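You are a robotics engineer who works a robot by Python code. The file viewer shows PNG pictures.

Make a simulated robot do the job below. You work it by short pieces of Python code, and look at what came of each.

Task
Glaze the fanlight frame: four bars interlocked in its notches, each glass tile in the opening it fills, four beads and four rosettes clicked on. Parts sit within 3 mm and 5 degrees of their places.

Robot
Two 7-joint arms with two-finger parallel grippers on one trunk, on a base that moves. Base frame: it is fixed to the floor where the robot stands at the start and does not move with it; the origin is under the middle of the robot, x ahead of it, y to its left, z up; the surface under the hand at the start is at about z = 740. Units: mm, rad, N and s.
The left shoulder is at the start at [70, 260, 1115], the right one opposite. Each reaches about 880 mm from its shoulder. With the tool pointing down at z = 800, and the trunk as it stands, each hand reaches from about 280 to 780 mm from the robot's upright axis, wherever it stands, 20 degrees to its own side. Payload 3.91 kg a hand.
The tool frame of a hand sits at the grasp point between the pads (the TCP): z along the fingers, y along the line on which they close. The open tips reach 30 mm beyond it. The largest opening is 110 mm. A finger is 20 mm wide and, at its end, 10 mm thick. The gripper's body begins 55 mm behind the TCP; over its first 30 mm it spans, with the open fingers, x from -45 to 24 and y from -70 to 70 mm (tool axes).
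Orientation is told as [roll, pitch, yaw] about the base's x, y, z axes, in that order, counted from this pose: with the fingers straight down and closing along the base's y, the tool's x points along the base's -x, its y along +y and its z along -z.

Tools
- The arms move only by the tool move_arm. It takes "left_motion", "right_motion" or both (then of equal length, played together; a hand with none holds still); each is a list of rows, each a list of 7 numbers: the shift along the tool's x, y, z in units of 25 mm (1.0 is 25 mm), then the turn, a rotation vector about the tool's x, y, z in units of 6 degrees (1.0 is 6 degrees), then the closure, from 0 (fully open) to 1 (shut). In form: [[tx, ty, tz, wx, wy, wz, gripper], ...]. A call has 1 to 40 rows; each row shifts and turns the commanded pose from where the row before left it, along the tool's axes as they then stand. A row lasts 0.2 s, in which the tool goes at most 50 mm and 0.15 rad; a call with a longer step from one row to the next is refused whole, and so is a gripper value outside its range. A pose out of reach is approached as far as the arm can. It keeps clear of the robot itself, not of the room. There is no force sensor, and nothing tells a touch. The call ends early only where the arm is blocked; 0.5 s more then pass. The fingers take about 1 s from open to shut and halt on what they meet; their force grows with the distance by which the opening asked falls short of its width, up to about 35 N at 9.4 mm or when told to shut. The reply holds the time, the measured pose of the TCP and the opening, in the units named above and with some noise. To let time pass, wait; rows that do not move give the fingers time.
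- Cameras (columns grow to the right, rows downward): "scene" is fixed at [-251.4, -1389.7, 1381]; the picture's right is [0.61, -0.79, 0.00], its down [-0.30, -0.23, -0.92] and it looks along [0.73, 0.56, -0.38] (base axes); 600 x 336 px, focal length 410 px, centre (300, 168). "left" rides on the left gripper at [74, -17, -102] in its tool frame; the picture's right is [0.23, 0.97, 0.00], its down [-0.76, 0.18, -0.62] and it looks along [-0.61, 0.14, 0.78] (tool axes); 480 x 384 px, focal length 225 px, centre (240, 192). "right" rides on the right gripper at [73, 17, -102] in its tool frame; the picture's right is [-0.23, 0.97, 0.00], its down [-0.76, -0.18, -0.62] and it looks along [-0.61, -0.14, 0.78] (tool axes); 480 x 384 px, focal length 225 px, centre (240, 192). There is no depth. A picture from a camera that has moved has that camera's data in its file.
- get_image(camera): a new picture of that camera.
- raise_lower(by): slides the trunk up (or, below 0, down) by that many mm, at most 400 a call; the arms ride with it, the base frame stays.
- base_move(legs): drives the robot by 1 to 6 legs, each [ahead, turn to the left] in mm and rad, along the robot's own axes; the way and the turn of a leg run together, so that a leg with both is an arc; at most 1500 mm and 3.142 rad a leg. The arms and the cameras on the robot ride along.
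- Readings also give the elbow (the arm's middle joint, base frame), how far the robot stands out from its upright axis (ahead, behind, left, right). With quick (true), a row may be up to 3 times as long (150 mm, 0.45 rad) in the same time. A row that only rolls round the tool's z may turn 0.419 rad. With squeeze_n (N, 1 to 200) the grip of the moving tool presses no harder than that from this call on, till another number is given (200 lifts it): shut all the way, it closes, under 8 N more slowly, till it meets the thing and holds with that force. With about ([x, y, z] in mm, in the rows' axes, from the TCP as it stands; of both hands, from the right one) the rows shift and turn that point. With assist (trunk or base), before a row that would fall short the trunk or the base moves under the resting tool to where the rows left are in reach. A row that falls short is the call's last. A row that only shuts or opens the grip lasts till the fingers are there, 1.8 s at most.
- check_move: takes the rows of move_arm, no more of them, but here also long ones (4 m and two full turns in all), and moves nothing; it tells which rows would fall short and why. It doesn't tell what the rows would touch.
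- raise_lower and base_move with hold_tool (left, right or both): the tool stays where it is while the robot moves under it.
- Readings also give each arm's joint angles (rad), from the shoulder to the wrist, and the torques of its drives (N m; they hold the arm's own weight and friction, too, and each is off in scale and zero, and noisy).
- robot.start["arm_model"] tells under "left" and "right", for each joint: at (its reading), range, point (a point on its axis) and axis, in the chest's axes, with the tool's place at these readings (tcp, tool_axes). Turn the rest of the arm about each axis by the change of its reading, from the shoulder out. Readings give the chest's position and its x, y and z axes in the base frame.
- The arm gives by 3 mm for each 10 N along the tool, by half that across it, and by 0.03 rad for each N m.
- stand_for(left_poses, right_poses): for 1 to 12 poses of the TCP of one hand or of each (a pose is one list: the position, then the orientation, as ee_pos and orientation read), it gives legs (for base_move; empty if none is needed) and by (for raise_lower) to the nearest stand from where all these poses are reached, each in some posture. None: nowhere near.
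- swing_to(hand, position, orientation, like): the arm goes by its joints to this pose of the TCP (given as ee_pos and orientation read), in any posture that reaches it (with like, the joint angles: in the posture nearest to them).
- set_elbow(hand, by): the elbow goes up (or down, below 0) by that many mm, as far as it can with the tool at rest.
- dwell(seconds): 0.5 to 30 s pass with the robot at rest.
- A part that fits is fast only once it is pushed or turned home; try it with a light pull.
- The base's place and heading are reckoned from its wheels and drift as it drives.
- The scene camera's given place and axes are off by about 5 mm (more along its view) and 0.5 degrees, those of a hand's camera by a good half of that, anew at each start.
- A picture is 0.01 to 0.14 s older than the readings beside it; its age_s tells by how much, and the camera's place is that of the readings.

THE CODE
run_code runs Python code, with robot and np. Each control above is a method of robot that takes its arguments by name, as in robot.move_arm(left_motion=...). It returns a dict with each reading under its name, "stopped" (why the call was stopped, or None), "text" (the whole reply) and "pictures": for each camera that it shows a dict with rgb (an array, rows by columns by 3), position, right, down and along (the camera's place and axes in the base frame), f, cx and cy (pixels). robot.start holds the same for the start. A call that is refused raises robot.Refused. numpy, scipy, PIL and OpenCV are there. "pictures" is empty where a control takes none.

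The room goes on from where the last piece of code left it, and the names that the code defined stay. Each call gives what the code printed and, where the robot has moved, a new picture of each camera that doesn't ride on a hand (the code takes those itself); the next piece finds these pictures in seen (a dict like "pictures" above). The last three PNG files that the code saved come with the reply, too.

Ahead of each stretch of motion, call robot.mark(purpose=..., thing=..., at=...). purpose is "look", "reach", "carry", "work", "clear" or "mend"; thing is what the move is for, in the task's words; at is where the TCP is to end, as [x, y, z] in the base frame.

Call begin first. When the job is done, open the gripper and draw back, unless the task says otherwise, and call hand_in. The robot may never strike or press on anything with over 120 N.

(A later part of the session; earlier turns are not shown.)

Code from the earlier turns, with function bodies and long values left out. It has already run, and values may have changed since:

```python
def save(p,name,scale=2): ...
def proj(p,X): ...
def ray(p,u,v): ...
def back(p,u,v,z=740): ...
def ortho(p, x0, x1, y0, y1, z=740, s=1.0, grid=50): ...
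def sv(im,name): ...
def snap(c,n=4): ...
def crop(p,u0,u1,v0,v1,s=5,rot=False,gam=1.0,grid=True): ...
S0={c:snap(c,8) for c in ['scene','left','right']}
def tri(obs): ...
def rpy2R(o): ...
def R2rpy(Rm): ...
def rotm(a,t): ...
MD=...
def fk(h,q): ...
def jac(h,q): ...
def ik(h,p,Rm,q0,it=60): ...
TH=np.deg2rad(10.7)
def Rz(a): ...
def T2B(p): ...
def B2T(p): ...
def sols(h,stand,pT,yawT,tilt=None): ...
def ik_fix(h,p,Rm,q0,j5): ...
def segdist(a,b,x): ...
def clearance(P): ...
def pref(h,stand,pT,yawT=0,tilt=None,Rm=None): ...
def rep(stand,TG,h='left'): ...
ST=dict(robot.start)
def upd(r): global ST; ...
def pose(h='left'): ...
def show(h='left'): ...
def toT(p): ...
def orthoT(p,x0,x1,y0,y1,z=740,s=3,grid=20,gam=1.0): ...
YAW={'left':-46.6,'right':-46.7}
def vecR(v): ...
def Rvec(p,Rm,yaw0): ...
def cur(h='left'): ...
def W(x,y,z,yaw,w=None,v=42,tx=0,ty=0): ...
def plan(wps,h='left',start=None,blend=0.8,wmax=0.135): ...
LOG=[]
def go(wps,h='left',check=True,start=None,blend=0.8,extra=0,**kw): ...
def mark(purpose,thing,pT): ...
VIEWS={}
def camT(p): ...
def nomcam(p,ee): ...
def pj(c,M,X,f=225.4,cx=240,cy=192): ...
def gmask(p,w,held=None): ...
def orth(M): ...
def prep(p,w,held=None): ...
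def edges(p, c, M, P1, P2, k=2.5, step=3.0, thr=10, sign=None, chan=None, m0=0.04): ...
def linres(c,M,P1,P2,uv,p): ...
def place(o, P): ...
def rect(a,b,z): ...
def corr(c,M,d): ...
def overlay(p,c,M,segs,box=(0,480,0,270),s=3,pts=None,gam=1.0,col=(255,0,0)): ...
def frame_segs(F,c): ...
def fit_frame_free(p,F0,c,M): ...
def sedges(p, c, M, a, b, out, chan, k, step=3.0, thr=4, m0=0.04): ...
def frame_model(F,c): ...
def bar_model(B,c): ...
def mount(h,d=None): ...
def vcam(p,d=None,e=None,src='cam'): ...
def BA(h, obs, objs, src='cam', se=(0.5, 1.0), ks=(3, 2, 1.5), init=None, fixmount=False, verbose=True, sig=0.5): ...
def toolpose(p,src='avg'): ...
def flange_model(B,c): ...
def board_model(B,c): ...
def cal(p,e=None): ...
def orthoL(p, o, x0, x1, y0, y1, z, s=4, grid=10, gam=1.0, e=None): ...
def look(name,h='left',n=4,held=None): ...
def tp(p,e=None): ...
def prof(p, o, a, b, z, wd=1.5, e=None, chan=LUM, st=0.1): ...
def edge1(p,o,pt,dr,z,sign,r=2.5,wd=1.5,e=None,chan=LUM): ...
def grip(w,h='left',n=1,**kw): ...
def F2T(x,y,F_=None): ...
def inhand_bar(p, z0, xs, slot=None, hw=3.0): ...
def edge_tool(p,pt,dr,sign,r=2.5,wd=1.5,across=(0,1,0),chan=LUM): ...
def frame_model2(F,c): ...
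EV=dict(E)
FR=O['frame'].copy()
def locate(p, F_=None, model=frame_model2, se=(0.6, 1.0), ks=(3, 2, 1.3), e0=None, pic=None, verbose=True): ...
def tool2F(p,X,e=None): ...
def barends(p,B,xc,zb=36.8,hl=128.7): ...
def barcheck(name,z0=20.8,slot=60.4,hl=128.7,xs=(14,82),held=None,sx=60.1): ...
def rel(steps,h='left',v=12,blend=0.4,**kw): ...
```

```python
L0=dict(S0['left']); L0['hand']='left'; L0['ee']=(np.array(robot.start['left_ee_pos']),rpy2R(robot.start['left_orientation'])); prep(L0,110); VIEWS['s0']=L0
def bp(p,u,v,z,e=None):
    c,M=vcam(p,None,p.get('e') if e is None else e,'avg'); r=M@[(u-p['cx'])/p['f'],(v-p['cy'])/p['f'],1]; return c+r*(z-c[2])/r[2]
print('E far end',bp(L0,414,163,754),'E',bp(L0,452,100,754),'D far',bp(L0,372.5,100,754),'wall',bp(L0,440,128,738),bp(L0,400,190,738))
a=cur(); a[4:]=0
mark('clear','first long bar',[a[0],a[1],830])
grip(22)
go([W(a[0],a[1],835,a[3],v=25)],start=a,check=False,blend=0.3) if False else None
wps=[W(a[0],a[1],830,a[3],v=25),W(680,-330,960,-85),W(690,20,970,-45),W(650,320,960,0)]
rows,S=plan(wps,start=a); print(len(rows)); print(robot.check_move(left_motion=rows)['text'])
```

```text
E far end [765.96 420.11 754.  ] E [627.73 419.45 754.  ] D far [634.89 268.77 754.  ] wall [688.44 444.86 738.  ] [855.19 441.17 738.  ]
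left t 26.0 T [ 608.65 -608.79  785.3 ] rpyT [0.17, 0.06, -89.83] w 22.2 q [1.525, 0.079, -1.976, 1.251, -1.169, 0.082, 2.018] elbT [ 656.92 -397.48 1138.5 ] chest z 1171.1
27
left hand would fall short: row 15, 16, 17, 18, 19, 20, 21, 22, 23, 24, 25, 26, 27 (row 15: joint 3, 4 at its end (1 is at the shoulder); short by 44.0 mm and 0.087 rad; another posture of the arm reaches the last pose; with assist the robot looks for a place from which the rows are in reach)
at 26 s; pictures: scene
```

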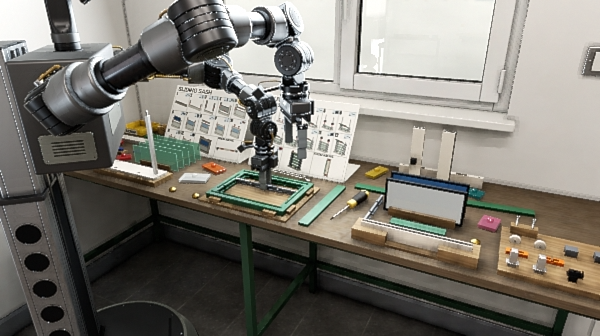

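```python
a=cur(); a[4:]=0
def chk(wps,h='left',start=None,**kw):
    rows,S=plan(wps,h,start,**kw); t=robot.check_move(**{h+'_motion':rows[:40]})['text']; return len(rows),t[:230]
for X in (690,740,780):
    for z in (870,900,940):
        wps=[W(a[0],a[1],830,a[3],v=25),W(X-20,-330,z,-85),W(X,-100,z,-60),W(X-10,100,z,-35),W(650,320,z,0)]
        print(X,z,chk(wps,start=a))
```

```text
690 870 (27, 'left hand would fall short: row 16, 17, 18, 19, 20, 21, 22, 23, 24, 25, 26 (row 16: joint 5 at its end (1 is at the shoulder); short by 40.0 mm and 0.087 rad; another posture of the arm reaches the last pose; with assist the robot')
690 900 (27, 'left hand would fall short: row 15, 16, 17, 18, 19, 20, 21, 22, 23, 24, 25, 26 (row 15: joint 3, 4, 5 at its end (1 is at the shoulder); short by 13.0 mm and 0.017 rad; another posture of the arm reaches the last pose; with assist')
690 940 (27, 'left hand would fall short: row 15, 16, 17, 18, 19, 20, 21, 22, 23, 24, 25, 26, 27 (row 15: joint 4, 5 at its end (1 is at the shoulder); short by 44.0 mm and 0.087 rad; another posture of the arm reaches the last pose; with assis')
740 870 (27, 'left hand would fall short: row 16, 17, 18, 19, 20, 21, 22, 23, 24, 25, 26, 27 (row 16: joint 5 at its end (1 is at the shoulder); short by 39.0 mm and 0.087 rad; another posture of the arm reaches the last pose; with assist the r')
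740 900 (27, 'left hand would fall short: row 15, 16, 17, 18, 19, 20, 21, 22, 23, 24, 25, 26 (row 15: joint 3, 5 at its end (1 is at the shoulder); short by 13.0 mm and 0.017 rad; another posture of the arm reaches the last pose; with assist th')
740 940 (28, 'left hand would fall short: row 15, 16, 17, 18, 19, 20, 21, 22, 23, 24, 25, 26, 27 (row 15: joint 3, 5 at its end (1 is at the shoulder); short by 5.0 mm and 0.0 rad; another posture of the arm reaches the last pose; with assist t')
780 870 (28, 'left hand would fall short: row 16, 17, 18, 19, 20, 21, 22, 23, 24, 25, 26, 27 (row 16: joint 5 at its end (1 is at the shoulder); short by 8.0 mm and 0.017 rad; another posture of the arm reaches the last pose; with assist the ro')
780 900 (28, 'left hand would fall short: row 16, 17, 18, 19, 20, 21, 22, 23, 24, 25, 26, 27 (row 16: joint 3, 5 at its end (1 is at the shoulder); short by 25.0 mm and 0.052 rad; another posture of the arm reaches the last pose; with assist th')
780 940 (28, 'left hand would fall short: row 16, 17, 18, 19, 20, 21, 22, 23, 24, 25, 26, 27 (row 16: joint 3, 5 at its end (1 is at the shoulder); short by 41.0 mm and 0.087 rad; another posture of the arm reaches the last pose; with assist th')
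at 26 s; pictures: scene
```

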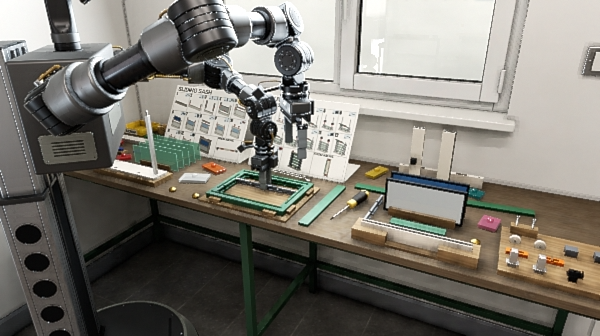

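```python
def standT():
    x,y,hd=ST['robot x, y, heading']; p=B2T([x,y,0]); return (p[0],p[1],hd-TH,ST['chest position'][2])
def follow(h,stand,S,q0,pw=4,sub=2):
    m=MD[h]; mid=m['rg'].mean(1); hf=np.diff(m['rg'],axis=1)[:,0]/2; X0,Y0,hd,zc=stand; Rb=Rz(hd); q=np.array(q0,float); out=[]
    for s in S:
        p=Rb.T@(s[:3]-[X0,Y0,zc]); Rm=Rb.T@vecR(s)
        q,ok=ik(h,p,Rm,q)
        for _ in range(sub):
            J=jac(h,q)[2]; n=np.linalg.svd(J*np.array([1,1,1,300,300,300.])[:,None])[2][-1]
            u=(q-mid)/hf; u[6]*=0.5; g=(pw*u**(pw-1)/hf)@n; H=(pw*(pw-1)*u**(pw-2)/hf**2)@(n*n)
            q2,ok2=ik(h,p,Rm,np.clip(q-np.clip(g/(H+0.3),-0.12,0.12)*n,m['rg'][:,0]+0.01,m['rg'][:,1]-0.01))
            if ok2: q,ok=q2,True
        out.append((ok,q.copy(),fk(h,q)[2]@Rb.T+[X0,Y0,zc]))
    return out
st=standT(); print(st)
for h,tg,c_,q in LOG[:5]:
    for pw in (2,4,6):
        o=follow('left',st,[tg]*8,q,pw)[-1]; print(pw,o[0],o[1],q if pw==2 else '')
def simpath(stand,wps,start,q0,h='left',every=0):
    rows,S=plan(wps,h,start); o=follow(h,stand,S,q0)
    bad=[i for i,x in enumerate(o) if not x[0]]; cl=np.array([clearance(x[2]) for x in o]); m=MD[h]
    mg=np.min([np.minimum(x[1]-m['rg'][:,0],m['rg'][:,1]-x[1]) for x in o],0)
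    return dict(bad=bad[:3],post=round(cl[:,0].min()),wall=round(cl[:,1].min()),q=o[-1][1],elb=o[-1][2][3],margin=mg)
def turned(v,stand,dh):
    c=np.array([stand[0],stand[1],0]); v=np.array(v,float).copy(); v[:3]=c+Rz(np.deg2rad(dh))@(v[:3]-c); v[3]+=dh; return v,(stand[0],stand[1],stand[2]+np.deg2rad(dh),stand[3])
v0=np.array([620,-560,960,-89.7,0,0.]); q0=follow('left',st,plan([W(*v0[:4])],start=a)[1],ST['left_joint angles'])[-1][1]
for dh in (25,35,45,55):
    v1,s1=turned(v0,st,dh); print(dh,v1)
    for nm,wps in [('E',[W(690,20,970,-35),W(660,320,960,0),W(715,400,800,0,tx=28),W(715,408,772,0,tx=28)]),('D',[W(690,20,970,-35),W(600,270,930,0),W(545,270,775,0)]),('red',[W(690,20,950,-35),W(620,105,900,-60),W(620,105,775,-60)]),('green',[W(690,20,970,-35),W(860,200,900,0),W(888,208,775,0)])]:
        print('   ',nm,simpath(s1,wps,v1,q0))
```

```text
(np.float64(161.53358489942676), np.float64(-250.8530265903517), np.float64(-0.8137502299633932), 1171.1)
2 True [ 1.92  0.3  -1.9   1.86 -1.26  0.26  2.36] [2.037, 0.255, -2.08, 1.876, -1.073, 0.318, 2.396]
4 True [ 2.03  0.26 -2.07  1.88 -1.09  0.31  2.4 ] 
6 True [ 2.03  0.26 -2.07  1.88 -1.08  0.31  2.4 ] 
2 True [ 1.77  0.64 -1.9   1.91 -1.33  0.08  0.5 ] [1.953, 0.569, -2.201, 1.937, -1.072, 0.157, 0.552]
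4 True [ 1.91  0.59 -2.13  1.93 -1.13  0.14  0.54] 
6 True [ 1.91  0.59 -2.13  1.93 -1.14  0.14  0.54] 
2 True [ 1.53  0.58 -1.95  2.   -1.22 -0.19  0.65] [1.676, 0.515, -2.176, 2.014, -1.028, -0.14, 0.688]
4 True [ 1.62  0.54 -2.09  2.01 -1.1  -0.16  0.67] 
6 True [ 1.61  0.54 -2.08  2.01 -1.11 -0.16  0.67] 
2 True [ 1.47  0.57 -1.94  1.96 -1.21 -0.23  0.61] [1.625, 0.506, -2.183, 1.97, -1.004, -0.178, 0.654]
4 True [ 1.56  0.54 -2.08  1.97 -1.09 -0.2   0.63] 
6 True [ 1.55  0.54 -2.07  1.97 -1.1  -0.2   0.63] 
2 True [ 1.53  0.11 -1.87  1.29 -1.27  0.05  2.02] [1.573, 0.105, -1.936, 1.312, -1.218, 0.089, 2.044]
4 True [ 1.62  0.08 -2.06  1.34 -1.11  0.16  2.11] 
6 True [ 1.62  0.08 -2.06  1.34 -1.11  0.16  2.11] 
25 [ 707.7  -337.28  960.    -64.7     0.      0.  ]
    E {'bad': [12, 13, 14], 'post': 107, 'wall': 66, 'q': array([ 0.65,  1.45, -1.14,  1.18, -1.14, -0.39,  1.68]), 'elb': array([ 509.79,  291.83, 1121.78]), 'margin': array([0.43, 0.61, 0.01, 0.33, 0.01, 1.61, 0.59])}
    D {'bad': [12, 13, 14], 'post': 117, 'wall': 50, 'q': array([ 0.16,  1.87, -1.28,  1.99, -0.44, -0.08,  2.08]), 'elb': array([ 454.48,  311.61, 1253.73]), 'margin': array([0.44, 0.6 , 0.01, 0.31, 0.01, 1.64, 0.59])}
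    red {'bad': [13], 'post': 58, 'wall': 86, 'q': array([ 1.44,  1.46, -1.99,  2.12, -1.1 , -0.29,  1.49]), 'elb': array([ 521.5 ,  287.9 , 1149.66]), 'margin': array([0.52, 0.61, 0.01, 0.21, 0.01, 1.64, 0.59])}
    green {'bad': [], 'post': 56, 'wall': 144, 'q': array([ 1.44,  0.87, -2.28,  0.56, -0.99,  0.6 ,  1.85]), 'elb': array([ 662.19,  125.55, 1116.51]), 'margin': array([0.77, 0.61, 0.29, 0.33, 0.01, 1.4 , 0.59])}
35 [ 714.41 -241.13  960.    -54.7     0.      0.  ]
    E {'bad': [13, 14, 15], 'post': 119, 'wall': 54, 'q': array([ 1.18,  1.2 , -1.59,  1.05, -1.2 , -0.42,  1.65]), 'elb': array([ 502.27,  292.71, 1106.7 ]), 'margin': array([0.47, 0.61, 0.01, 0.49, 0.01, 1.58, 0.68])}
    D {'bad': [13, 14, 15], 'post': 114, 'wall': 23, 'q': array([ 1.38,  1.63, -1.92,  1.93, -1.06, -0.17,  2.03]), 'elb': array([ 364.31,  360.54, 1159.15]), 'margin': array([0.49, 0.61, 0.01, 0.44, 0.01, 1.64, 0.68])}
    red {'bad': [], 'post': 58, 'wall': 87, 'q': array([ 1.37,  1.19, -1.82,  2.02, -1.2 , -0.25,  1.51]), 'elb': array([ 509.74,  291.22, 1129.71]), 'margin': array([0.9 , 0.61, 0.39, 0.33, 0.11, 1.64, 0.68])}
    green {'bad': [17, 18], 'post': 28, 'wall': 162, 'q': array([ 1.38,  0.52, -2.56,  0.29, -0.83,  0.9 ,  2.01]), 'elb': array([ 636.29,   95.67, 1083.42]), 'margin': array([0.85, 0.61, 0.01, 0.26, 0.19, 1.11, 0.68])}
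45 [ 704.32 -145.27  960.    -44.7     0.      0.  ]
    E {'bad': [], 'post': 121, 'wall': 59, 'q': array([ 1.25,  0.89, -1.56,  0.82, -1.23, -0.47,  1.52]), 'elb': array([ 494.15,  275.79, 1088.63]), 'margin': array([0.85, 0.61, 0.31, 0.66, 0.07, 1.54, 0.74])}
    D {'bad': [], 'post': 114, 'wall': 18, 'q': array([ 1.18,  1.36, -1.58,  1.83, -1.21, -0.18,  2.04]), 'elb': array([ 351.19,  367.4 , 1128.21]), 'margin': array([0.89, 0.61, 0.37, 0.58, 0.02, 1.64, 0.74])}
    red {'bad': [], 'post': 58, 'wall': 101, 'q': array([ 1.5 ,  0.9 , -1.98,  1.88, -1.14, -0.18,  1.5 ]), 'elb': array([ 501.57,  279.69, 1141.84]), 'margin': array([0.95, 0.61, 0.4 , 0.47, 0.25, 1.64, 0.74])}
    green {'bad': [12, 13, 14], 'post': 54, 'wall': 187, 'q': array([ 1.5 ,  0.38, -2.56,  0.54, -0.68,  0.77,  2.21]), 'elb': array([ 596.5 ,  123.32, 1119.7 ]), 'margin': array([0.91, 0.61, 0.01, 0.37, 0.27, 1.13, 0.74])}
55 [677.74 -52.62 960.   -34.7    0.     0.  ]
    E {'bad': [], 'post': 90, 'wall': 87, 'q': array([ 1.3 ,  0.5 , -1.61,  0.37, -1.16, -0.4 ,  1.29]), 'elb': array([ 500.32,  218.99, 1078.34]), 'margin': array([0.94, 0.61, 0.28, 0.34, 0.21, 1.61, 0.74])}
    D {'bad': [], 'post': 115, 'wall': 25, 'q': array([ 1.45,  1.06, -1.88,  1.71, -1.17, -0.12,  2.06]), 'elb': array([ 351.15,  360.05, 1136.24]), 'margin': array([0.95, 0.61, 0.37, 0.76, 0.21, 1.63, 0.74])}
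    red {'bad': [], 'post': 56, 'wall': 121, 'q': array([ 1.55,  0.63, -2.03,  1.71, -1.1 , -0.08,  1.45]), 'elb': array([ 482.72,  260.82, 1149.31]), 'margin': array([0.97, 0.61, 0.42, 0.65, 0.33, 1.64, 0.74])}
    green {'bad': [8, 9, 10], 'post': 62, 'wall': 218, 'q': array([ 1.52,  0.2 , -2.56,  0.57, -0.59,  0.76,  2.32]), 'elb': array([ 552.8 ,  128.99, 1128.06]), 'margin': array([0.96, 0.54, 0.01, 0.53, 0.32, 1.14, 0.68])}
at 26 s; pictures: none, as the robot has not moved
```

```python
def turn(deg,h='left'):
    h0=ST['robot x, y, heading'][2]; r=upd(robot.base_move(legs=[[0,float(np.deg2rad(deg))]])); d=np.rad2deg(ST['robot x, y, heading'][2]-h0)
    for k in YAW: YAW[k]+=d
    print('turned',round(d,2),'stand',np.round(standT()[:2],1),round(np.rad2deg(standT()[2]),2)); show(h); return r
a=cur(); a[4:]=0
mark('clear','first long bar',[620,-560,960])
go([W(a[0],a[1],830,a[3],v=25),W(620,-560,960,-89.7,w=26)],start=a)
p=look('a10'); locate(p); sv(crop(p,0,480,0,270,3,rot=True),'a.png')
mark('reach','second long bar',[715,410,775])
turn(50)
print(simpath(standT(),[W(690,80,965,-25),W(630,320,950,0)],cur(),ST['left_joint angles']))
go([W(690,80,965,-25),W(630,320,950,0)])
p=look('e1'); sv(crop(p,0,480,0,270,3,rot=True,gam=0.8),'b.png')
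sv(orthoT(cal(p),480,860,160,520,z=754,s=4,gam=0.8),'c.png')
```

```text
rows 8 err [-0.46, 0.75, 1.3, 0.16, 0.0, -0.29]
left t 28.3 T [ 619.54 -559.25  961.3 ] rpyT [0.29, 0.0, -89.54] w 25.5 q [1.927, 0.239, -1.972, 1.651, -1.234, 0.318, 2.218] elbT [ 685.78 -335.26 1292.6 ] chest z 1169.8
locate e [-1.01  0.1   0.34 -0.37  0.62  0.24] sd [0.21 0.19 0.18 0.81 0.89 0.68] n 277 med|r| 0.08
turned 49.22 stand [ 162.4 -248.1] 2.59
left t 31.3 T [ 694.87 -105.65  960.4 ] rpyT [0.06, 0.0, -40.44] w 25.5 q [1.925, 0.241, -1.97, 1.649, -1.234, 0.318, 2.217] elbT [ 570.41   93.11 1288.8 ] chest z 1170.5
{'bad': [], 'post': 139, 'wall': 43, 'q': array([ 2.07,  1.06, -2.23,  1.51, -1.37,  0.25,  1.92]), 'elb': array([ 395.65,  341.76, 1252.5 ]), 'margin': array([0.89, 0.61, 0.33, 0.76, 0.1 , 1.64, 0.73])}
rows 13 err [2.76, 1.3, 0.5, -0.04, 0.0, 0.29]
left t 34.3 T [632.76 321.3  950.5 ] rpyT [0.0, 0.29, -0.04] w 25.5 q [2.08, 1.049, -2.248, 1.491, -1.368, 0.264, 1.908] elbT [ 395.91  336.24 1251.8 ] chest z 1167.6
at 34 s; pictures: scene, a.png, b.png, c.png
```

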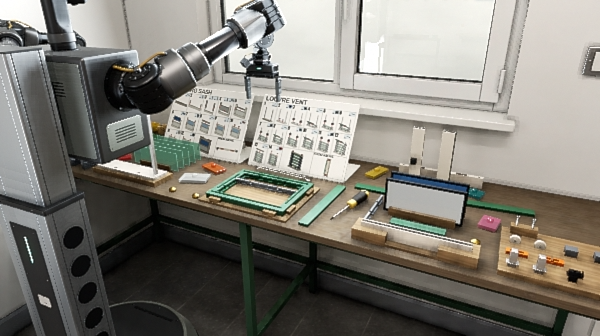

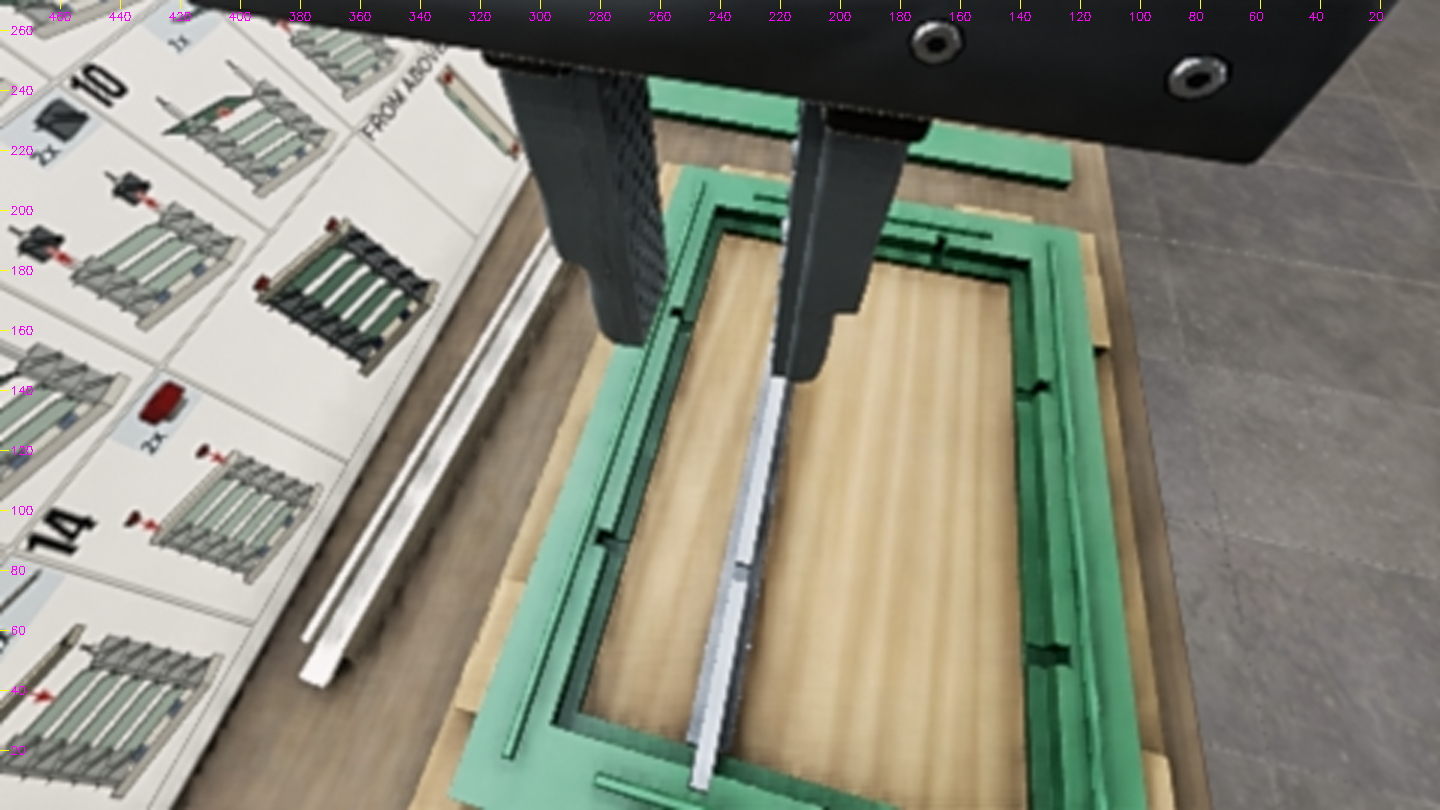

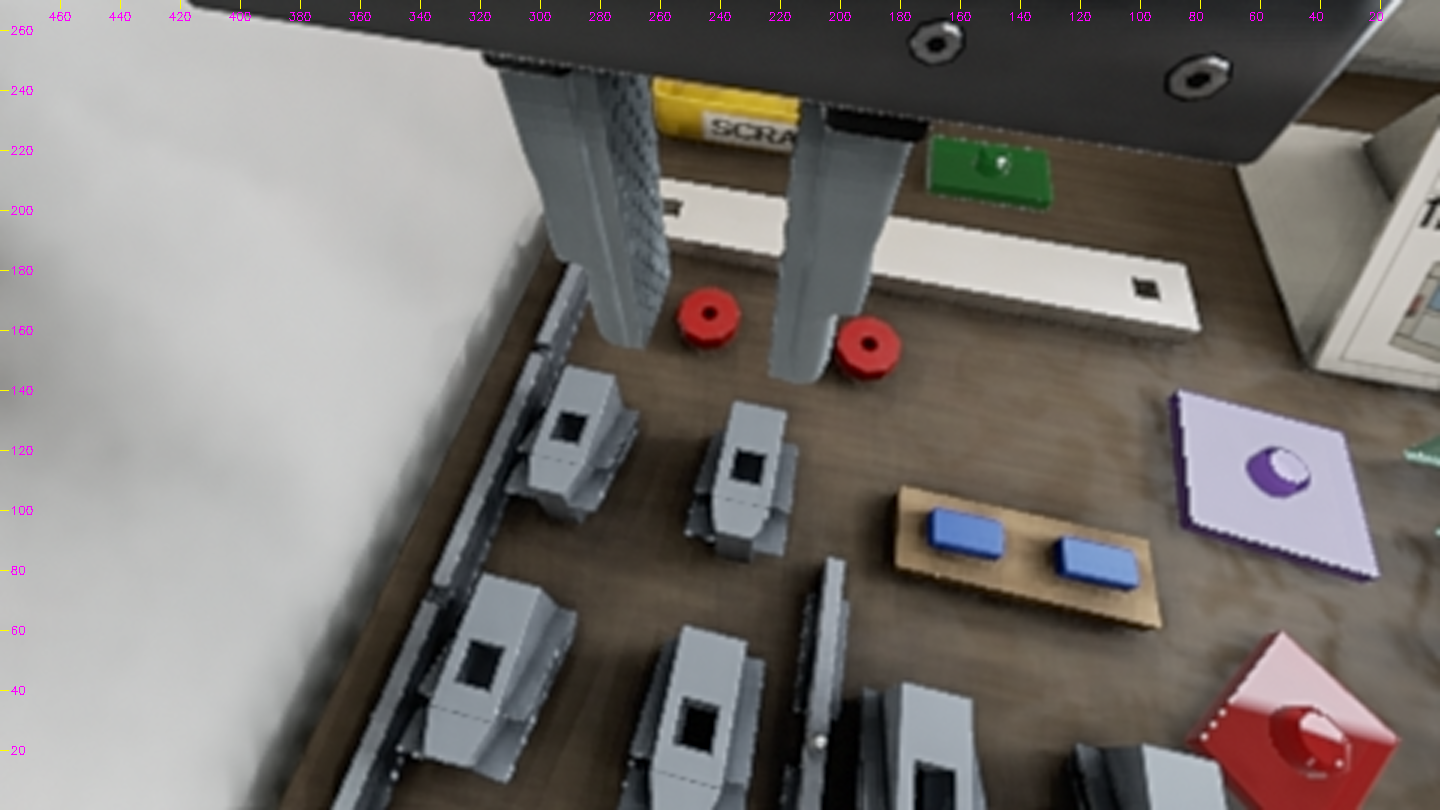

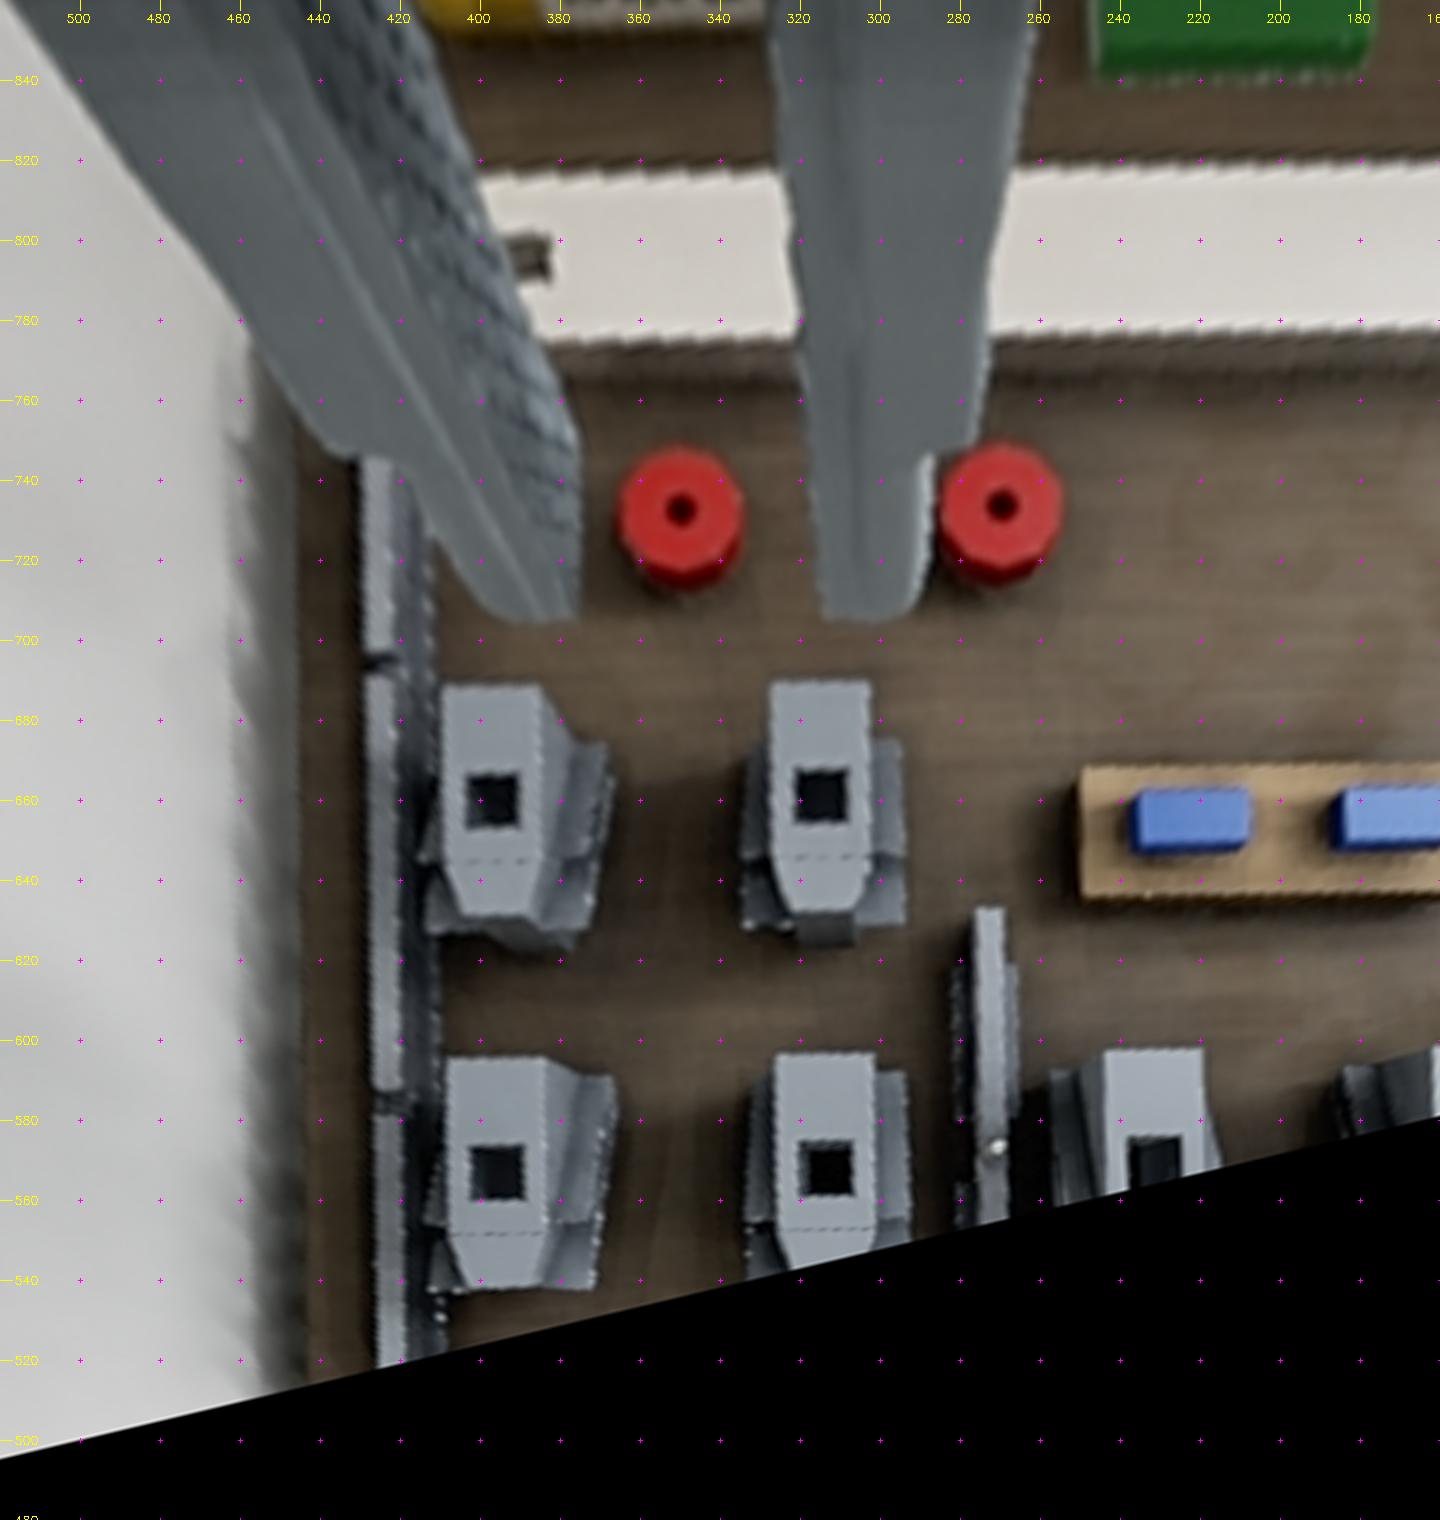

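```python
p=VIEWS['e1']
print('s0: far end, slot',bp(L0,414,163.5,754),bp(L0,431,135,754))
def tri2(o): return tri([(toT(cal(VIEWS[k],VIEWS[k].get('e'))),u,v) for k,u,v in o])
print('block hole',tri2([('s0',435,117.5),('e1',290.5,127.5)]),tri2([('s0',395.5,116.5),('e1',230.5,114.5)]))
print('block far top corners',bp(p,291,148,778),bp(p,275,145.5,778))
ob={'E':(bar_model,[634.5,424,0.94,754.1,128.7,3],[3,3,1,0.01,0.01,0.5])}
VIEWS['e1']['se']=(0.01,0.01)
d_,E_,O_,MS=BA('left',{'e1':['E']},ob,'avg',fixmount=True,verbose=2,ks=(2,1.5)); BE=O_['E']
print([edge1(p,BE,(x,0),(1,0),754.1,sg) for x,sg in [(-53,-1),(-46,1),(57,-1),(64,1)]])
def tilted(tip,yaw,tx,back=0,ty=0,**kw):
    Rm=vecR([0,0,0,yaw,tx,ty]); P=np.array(tip,float)-Rm[:,2]*(30+back); return W(*P,yaw,tx=tx,ty=ty,**kw)
tipE=place(BE,[79,0,747.3]); print(tipE)
wps=[tilted(tipE,0.9,22,110,w=20),tilted(tipE,0.9,22,28,v=25)]
print(simpath(standT(),wps+[tilted(tipE,0.9,22,0)],cur(),ST['left_joint angles'])); print(chk(wps+[tilted(tipE,0.9,22,0)]))
```

```text
s0: far end, slot [767.24 420.8  754.  ] [698.24 420.02 754.  ]
block hole (array([655.63, 392.45, 769.62]), [[0.2, -0.6], [-0.2, 0.9]]) (array([656.36, 314.01, 772.15]), [[0.2, -0.7], [-0.2, 1.1]])
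block far top corners [677.79 400.51 778.  ] [679.25 378.8  778.  ]
   e1 [ 0. -0. -0. -0.  0. -0.]
   E [634.5  424.01   1.   754.1  128.7    3.32] +- [3.   0.19 0.15 0.01 0.01 0.13]
       e1 E 0 54 0.01 0.12
       e1 E 2 59 0.03 0.23
[-53.327803169706975, -46.94716843901921, 56.46473616017745, 62.79466010790759]
[713.49 425.39 747.3 ]
{'bad': [], 'post': 121, 'wall': 46, 'q': array([ 1.31,  0.76, -1.61,  0.62, -1.22, -0.31,  1.41]), 'elb': array([ 495.24,  265.35, 1090.61]), 'margin': array([0.89, 1.16, 0.32, 0.59, 0.1 , 1.7 , 1.09])}
(9, 'every row is in reach')
at 34 s; pictures: scene
```

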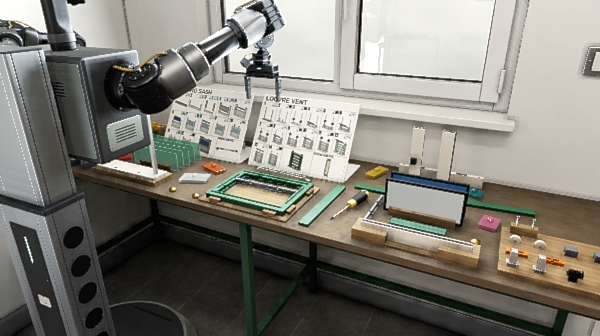

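```python
mark('reach','second long bar',tilted(tipE,0.9,22)['v6'])
go(wps)
p=look('e2'); print(tp(p)); sv(crop(p,0,480,0,270,3,rot=True,gam=0.75),'a.png')
p['se']=(0.01,0.01)
d_,E_,O_,MS=BA('left',{'e2':['E']},{'E':(bar_model,[633.75,424,1.0,754.1,128.7,3],[3,3,1,0.01,0.01,0.5])},'avg',fixmount=True,verbose=2,ks=(3,2,1.5)); BE2=O_['E']
print([edge1(p,BE2,(x,0),(1,0),754.1,sg) for x,sg in [(57,-1),(64,1)]])
sv(orthoT(cal(p),620,800,340,480,z=754,s=7,gam=0.75,grid=10),'b.png')
```

```text
rows 9 err [-0.48, -2.37, -0.18, 0.28, 0.01, -0.25]
left t 36.5 T [713.  401.3 800.9] rpyT [22.0, -0.69, 1.05] w 20.3 q [1.534, 0.764, -2.138, 0.859, -1.133, -0.028, 1.731] elbT [ 497.42  269.13 1142.7 ] chest z 1168.2
[712.55 401.29 801.58   1.22  22.01  -0.27]
   e2 [-0.  0. -0.  0.  0. -0.]
   E [634.71 423.06   1.03 754.1  128.7    3.14] +- [0.6  0.12 0.14 0.01 0.01 0.08]
       e2 E 0 61 -0.01 0.13
       e2 E 1 1 0.03 0.0
       e2 E 2 62 0.02 0.1
[57.36917024543606, 64.16060961017885]
at 37 s; pictures: scene, a.png, b.png
```

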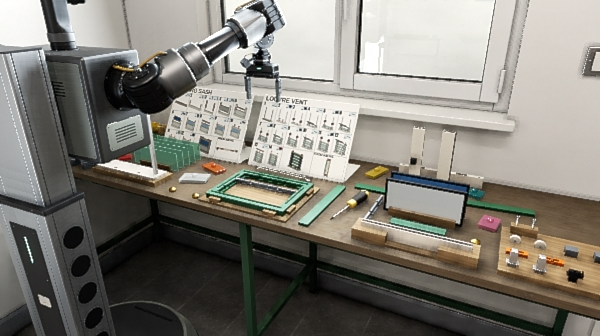

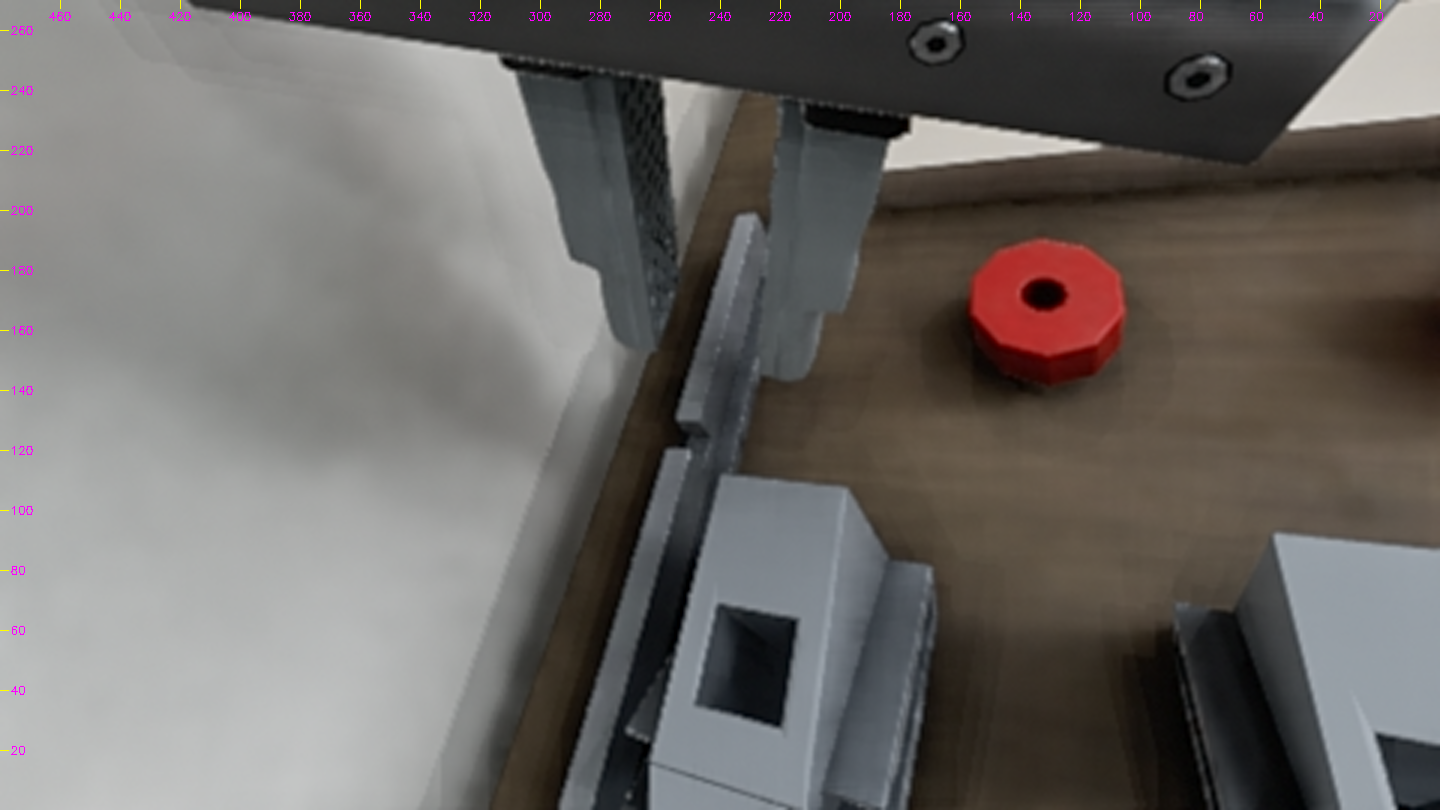

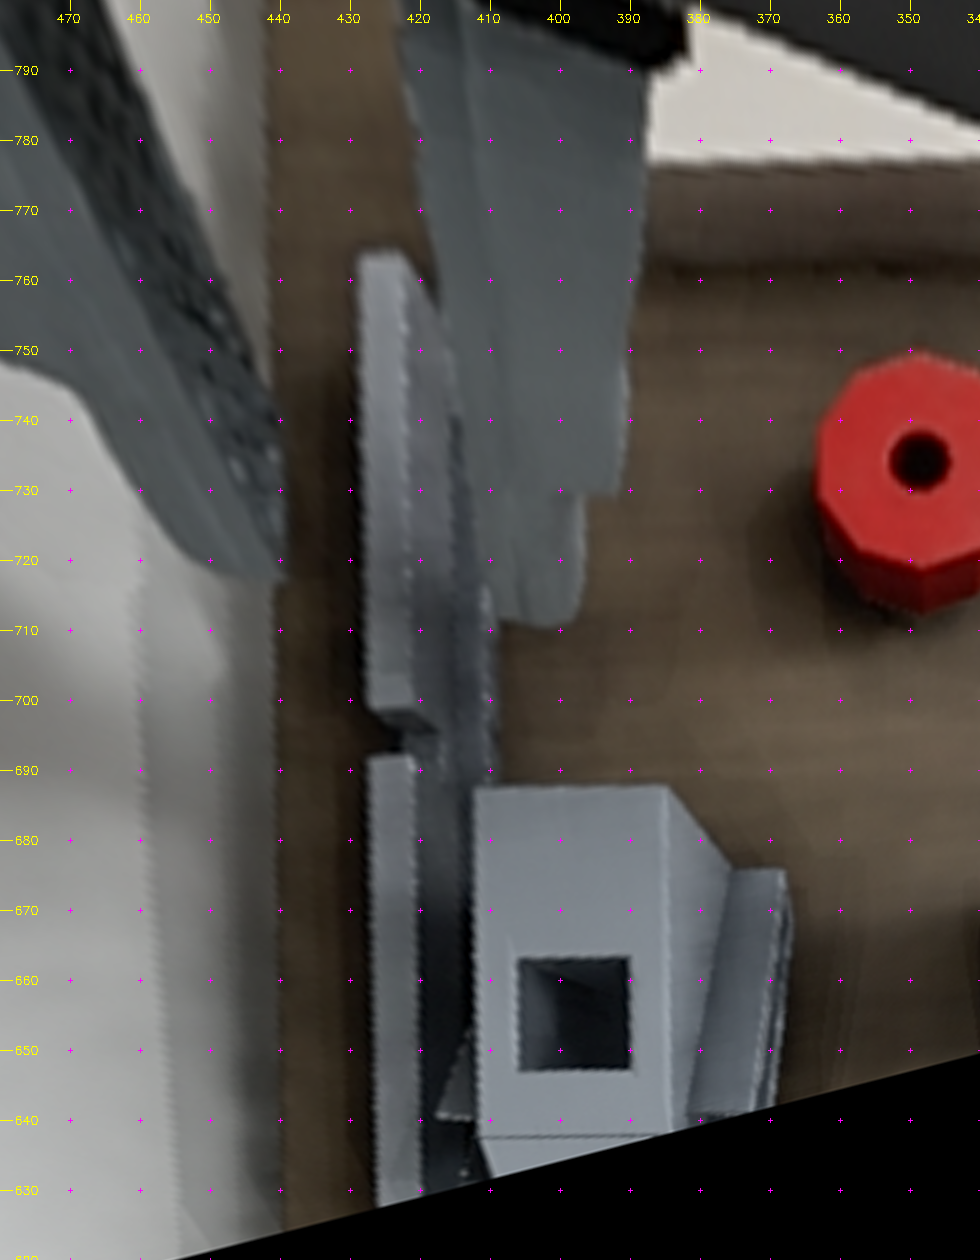

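```python
tipE=place(BE2,[79,0,747.3]); print(tipE)
go([tilted(tipE,1.0,22,0,v=14)],start=tp(VIEWS['e2']),blend=0.5)
grip(0)
p=look('e3'); print(tp(p)); sv(crop(p,120,360,0,260,4,rot=True,gam=0.75),'a.png')
for z0 in (19,21,23): print(z0,inhand_bar(p,z0,(26,82)))
```

```text
[713.7  424.48 747.3 ]
rows 4 err [-1.22, 0.87, 0.28, -0.39, -0.06, 0.12]
left t 37.9 T [712.48 414.12 775.4 ] rpyT [21.94, -0.11, 0.59] w 20.2 q [1.456, 0.716, -2.154, 0.709, -1.077, 0.035, 1.665] elbT [ 507.25  253.32 1117.2 ] chest z 1168.3
left t 38.7 T [712.39 414.74 775.5 ] rpyT [22.17, -0.17, 0.64] w 5.7 q [1.456, 0.714, -2.154, 0.707, -1.077, 0.035, 1.665] elbT [ 507.25  253.32 1117.2 ] chest z 1169.2
[713.32 414.58 776.77   0.64  22.11   0.1 ]
19 (array([-0.28, -0.45,  2.93]), np.float64(0.25553494666396626), [62, 62])
21 (array([ 0.03, -0.46,  2.98]), np.float64(0.2329915532853403), [59, 61])
23 (array([ 0.34, -0.46,  3.03]), np.float64(0.24446665218758903), [59, 60])
at 39 s; pictures: scene, a.png
```

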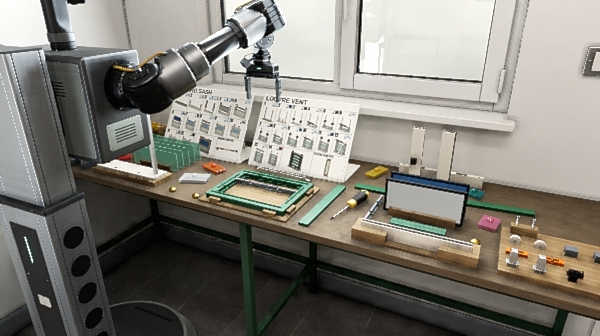

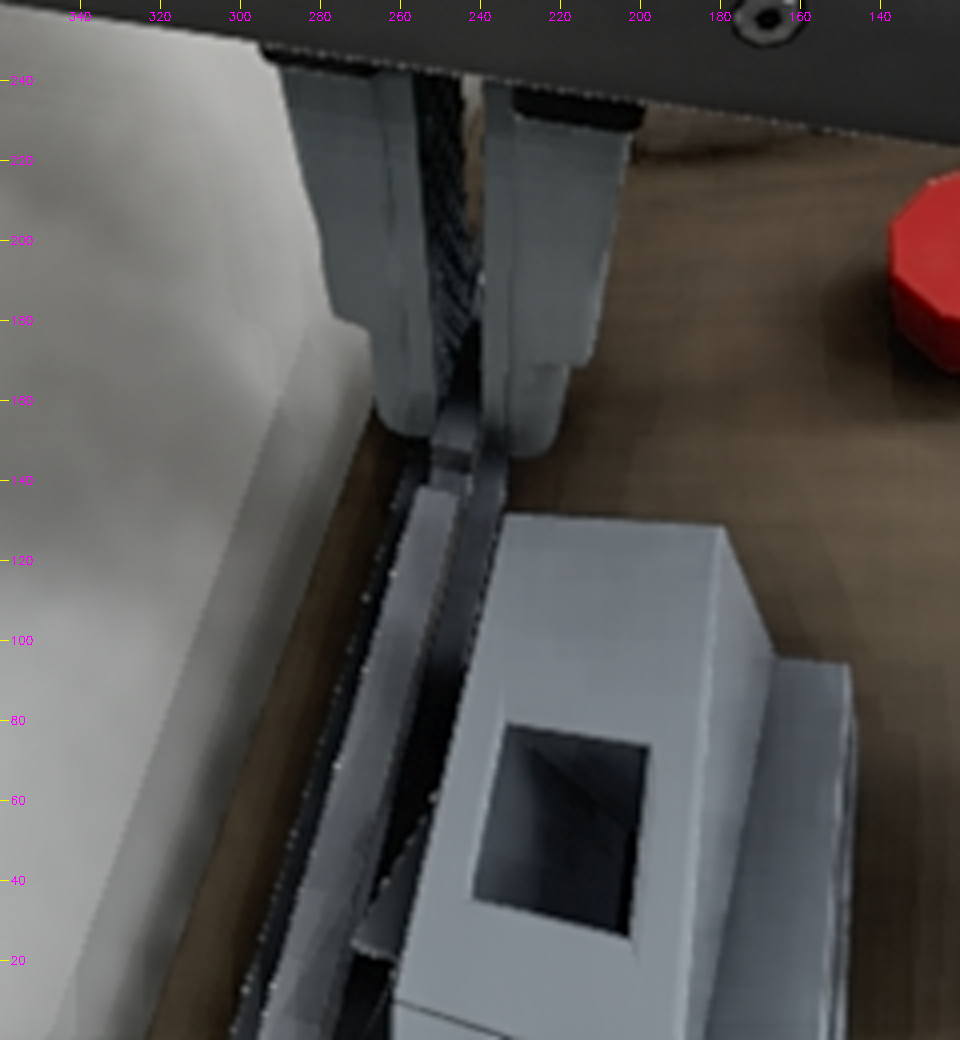

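```python
Cs=toT(S0['scene'])
print('card2 top-left',tri([(toT(cal(VIEWS['f0'],EV['f0'])),449.5,205.5),(Cs,265.5,94)]))
a=tp(VIEWS['e3']); 
wps=[W(a[0],a[1]+2,a[2]+50,a[3],tx=22,v=22),W(700,335,950,0),W(695,150,1072,-40),W(690,-100,1072,-125)]
r1=simpath(standT(),wps,a,ST['left_joint angles']); print(r1); print(chk(wps,start=a))
v1,s1=turned(wps[-1]['v6'],standT(),-49.5); print(v1)
tx,ty=F2T(-40,79)
w2=[W(570,-535,1040,-245),W(tx,ty,900,-269.6),W(tx,ty,812,-269.6)]
print(simpath(s1,w2,v1,r1['q']))
```

```text
card2 top-left (array([ 950.77, -411.19, 1002.5 ]), [[-2.9, 4.9], [-1.8, 0.8]])
{'bad': [], 'post': 124, 'wall': 65, 'q': array([ 2.25,  0.2 , -2.13,  1.66, -1.1 ,  0.62,  0.77]), 'elb': array([ 521.28,   77.91, 1392.03]), 'margin': array([0.65, 0.6 , 0.19, 0.63, 0.11, 1.39, 1.25])}
(24, 'every row is in reach')
[ 617.62 -553.12 1072.   -174.5     0.      0.  ]
{'bad': [], 'post': 96, 'wall': 694, 'q': array([ 1.67,  0.14, -2.07,  1.81, -1.08, -0.02, -0.67]), 'elb': array([ 677.22, -379.89, 1190.15]), 'margin': array([0.72, 0.54, 0.43, 0.59, 0.36, 1.39, 2.24])}
at 39 s; pictures: scene
```

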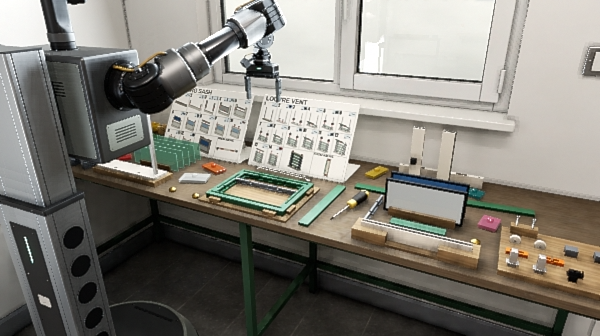

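```python
mark('carry','second long bar',[tx,ty,788])
go(wps,start=a)
p=look('e4'); print(inhand_bar(p,21,(26,82)),ST['left_width'])
turn(-49.2)
go([W(570,-535,1040,-245),W(tx,ty,900,-269.6),W(tx,ty,838,-269.6,v=30)])
HB=[[[x,y,z] for x in (-52,95) for y in (-8,8) for z in (20,38)]]
p=look('e5',held=HB); print(tp(p))
locate(p,se=(5,5,0.6,1,1,8),ks=(8,5,3,2,1.3),pic='a.png')
```

```text
rows 24 err [-0.92, -0.18, -1.5, 0.17, -0.04, -0.25]
left t 44.0 T [ 689.08 -100.18 1070.5 ] rpyT [0.23, 0.11, -124.83] w 5.6 q [2.246, 0.208, -2.135, 1.67, -1.101, 0.613, 0.77] elbT [ 517.67   82.22 1390.  ] chest z 1168.4
(array([ 0.14, -0.43,  2.98]), np.float64(0.0794959752867814), [62, 61]) 5.6
turned -49.39 stand [ 158.9 -251.4] -46.8
left t 46.8 T [ 620.53 -553.44 1070.1 ] rpyT [0.34, 0.0, -173.94] w 5.6 q [2.244, 0.208, -2.133, 1.669, -1.103, 0.611, 0.77] elbT [ 644.55 -305.18 1388.8 ] chest z 1169.1
rows 17 err [0.6, 2.3, -0.2, 0.14, -0.0, 0.11]
left t 50.5 T [ 535.64 -526.61  837.8 ] rpyT [0.11, 0.0, 90.54] w 5.6 q [1.845, 0.079, -2.257, 1.885, -0.862, 0.073, -0.581] elbT [ 654.01 -389.2  1251.8 ] chest z 1168.5
[ 535.45 -526.64  838.2  -269.48   -0.02    0.07]
locate e [-0.71 -2.39 -0.18  1.05 -0.41  0.48] sd [0.13 0.18 0.1  0.89 0.92 1.11] n 318 med|r| 0.13
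at 50 s; pictures: scene, a.png
```

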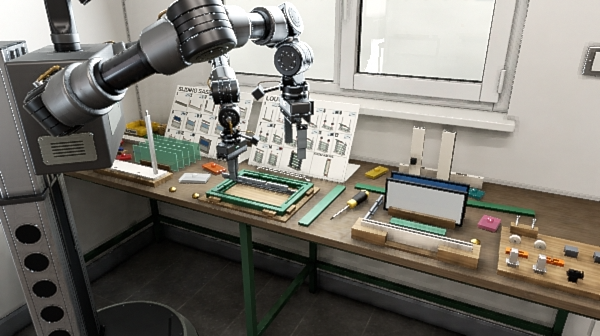

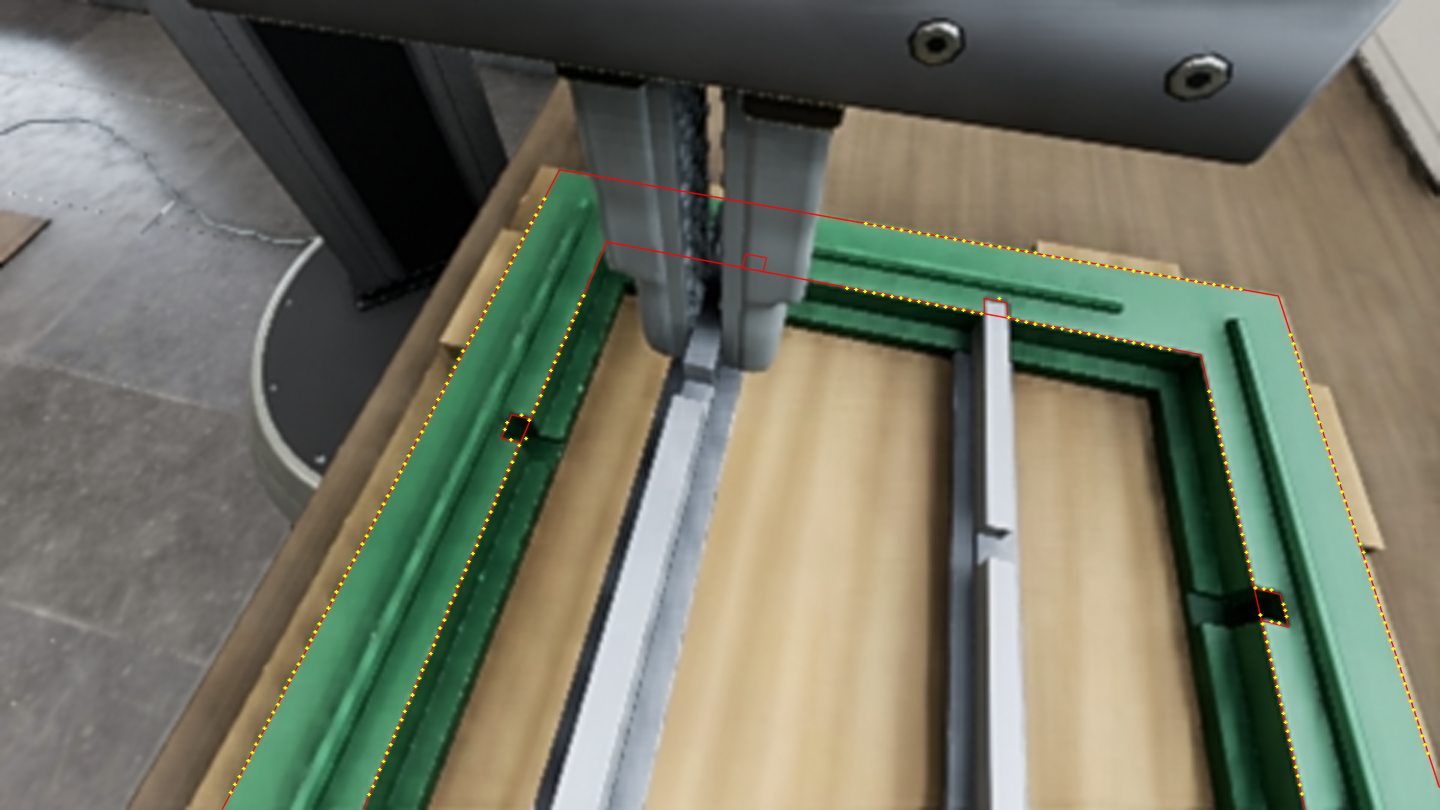

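```python
for nm in ('e3','e4','e5'):
    for z0 in (21,22,23):
        q=VIEWS[nm]; print(nm,z0,inhand_bar(q,z0,(26,82))[0],edge_tool(q,(14.3,0,z0),(1,0,0),-1),edge_tool(q,(21.3,0,z0),(1,0,0),1))
sv(np.hstack([crop(VIEWS[k],225,275,110,175,14,rot=True) for k in ('e5','a4')]),'a.png')
```

```text
e3 21 [ 0.03 -0.46  2.98] 15.176897822520425 22.05617885836974
e3 22 [ 0.19 -0.47  3.01] 14.69208702993696 21.62912040855862
e3 23 [ 0.34 -0.46  3.03] 14.2096473824737 21.207031999557298
e4 21 [ 0.14 -0.43  2.98] 15.014419685092093 21.975073411137494
e4 22 [ 0.3  -0.44  3.  ] 14.518481048279467 21.527857487141294
e4 23 [ 0.45 -0.44  3.03] 14.022283904980478 21.091880499241174
e5 21 [ 0.05 -0.41  3.04] 15.205847915095008 18.64661412279529
e5 22 [ 0.17 -0.39  3.07] 14.72291347587332 21.71976918956558
e5 23 [-0.17 -0.43  3.62] 14.244756140665404 21.304665597174775
at 50 s; pictures: a.png
```

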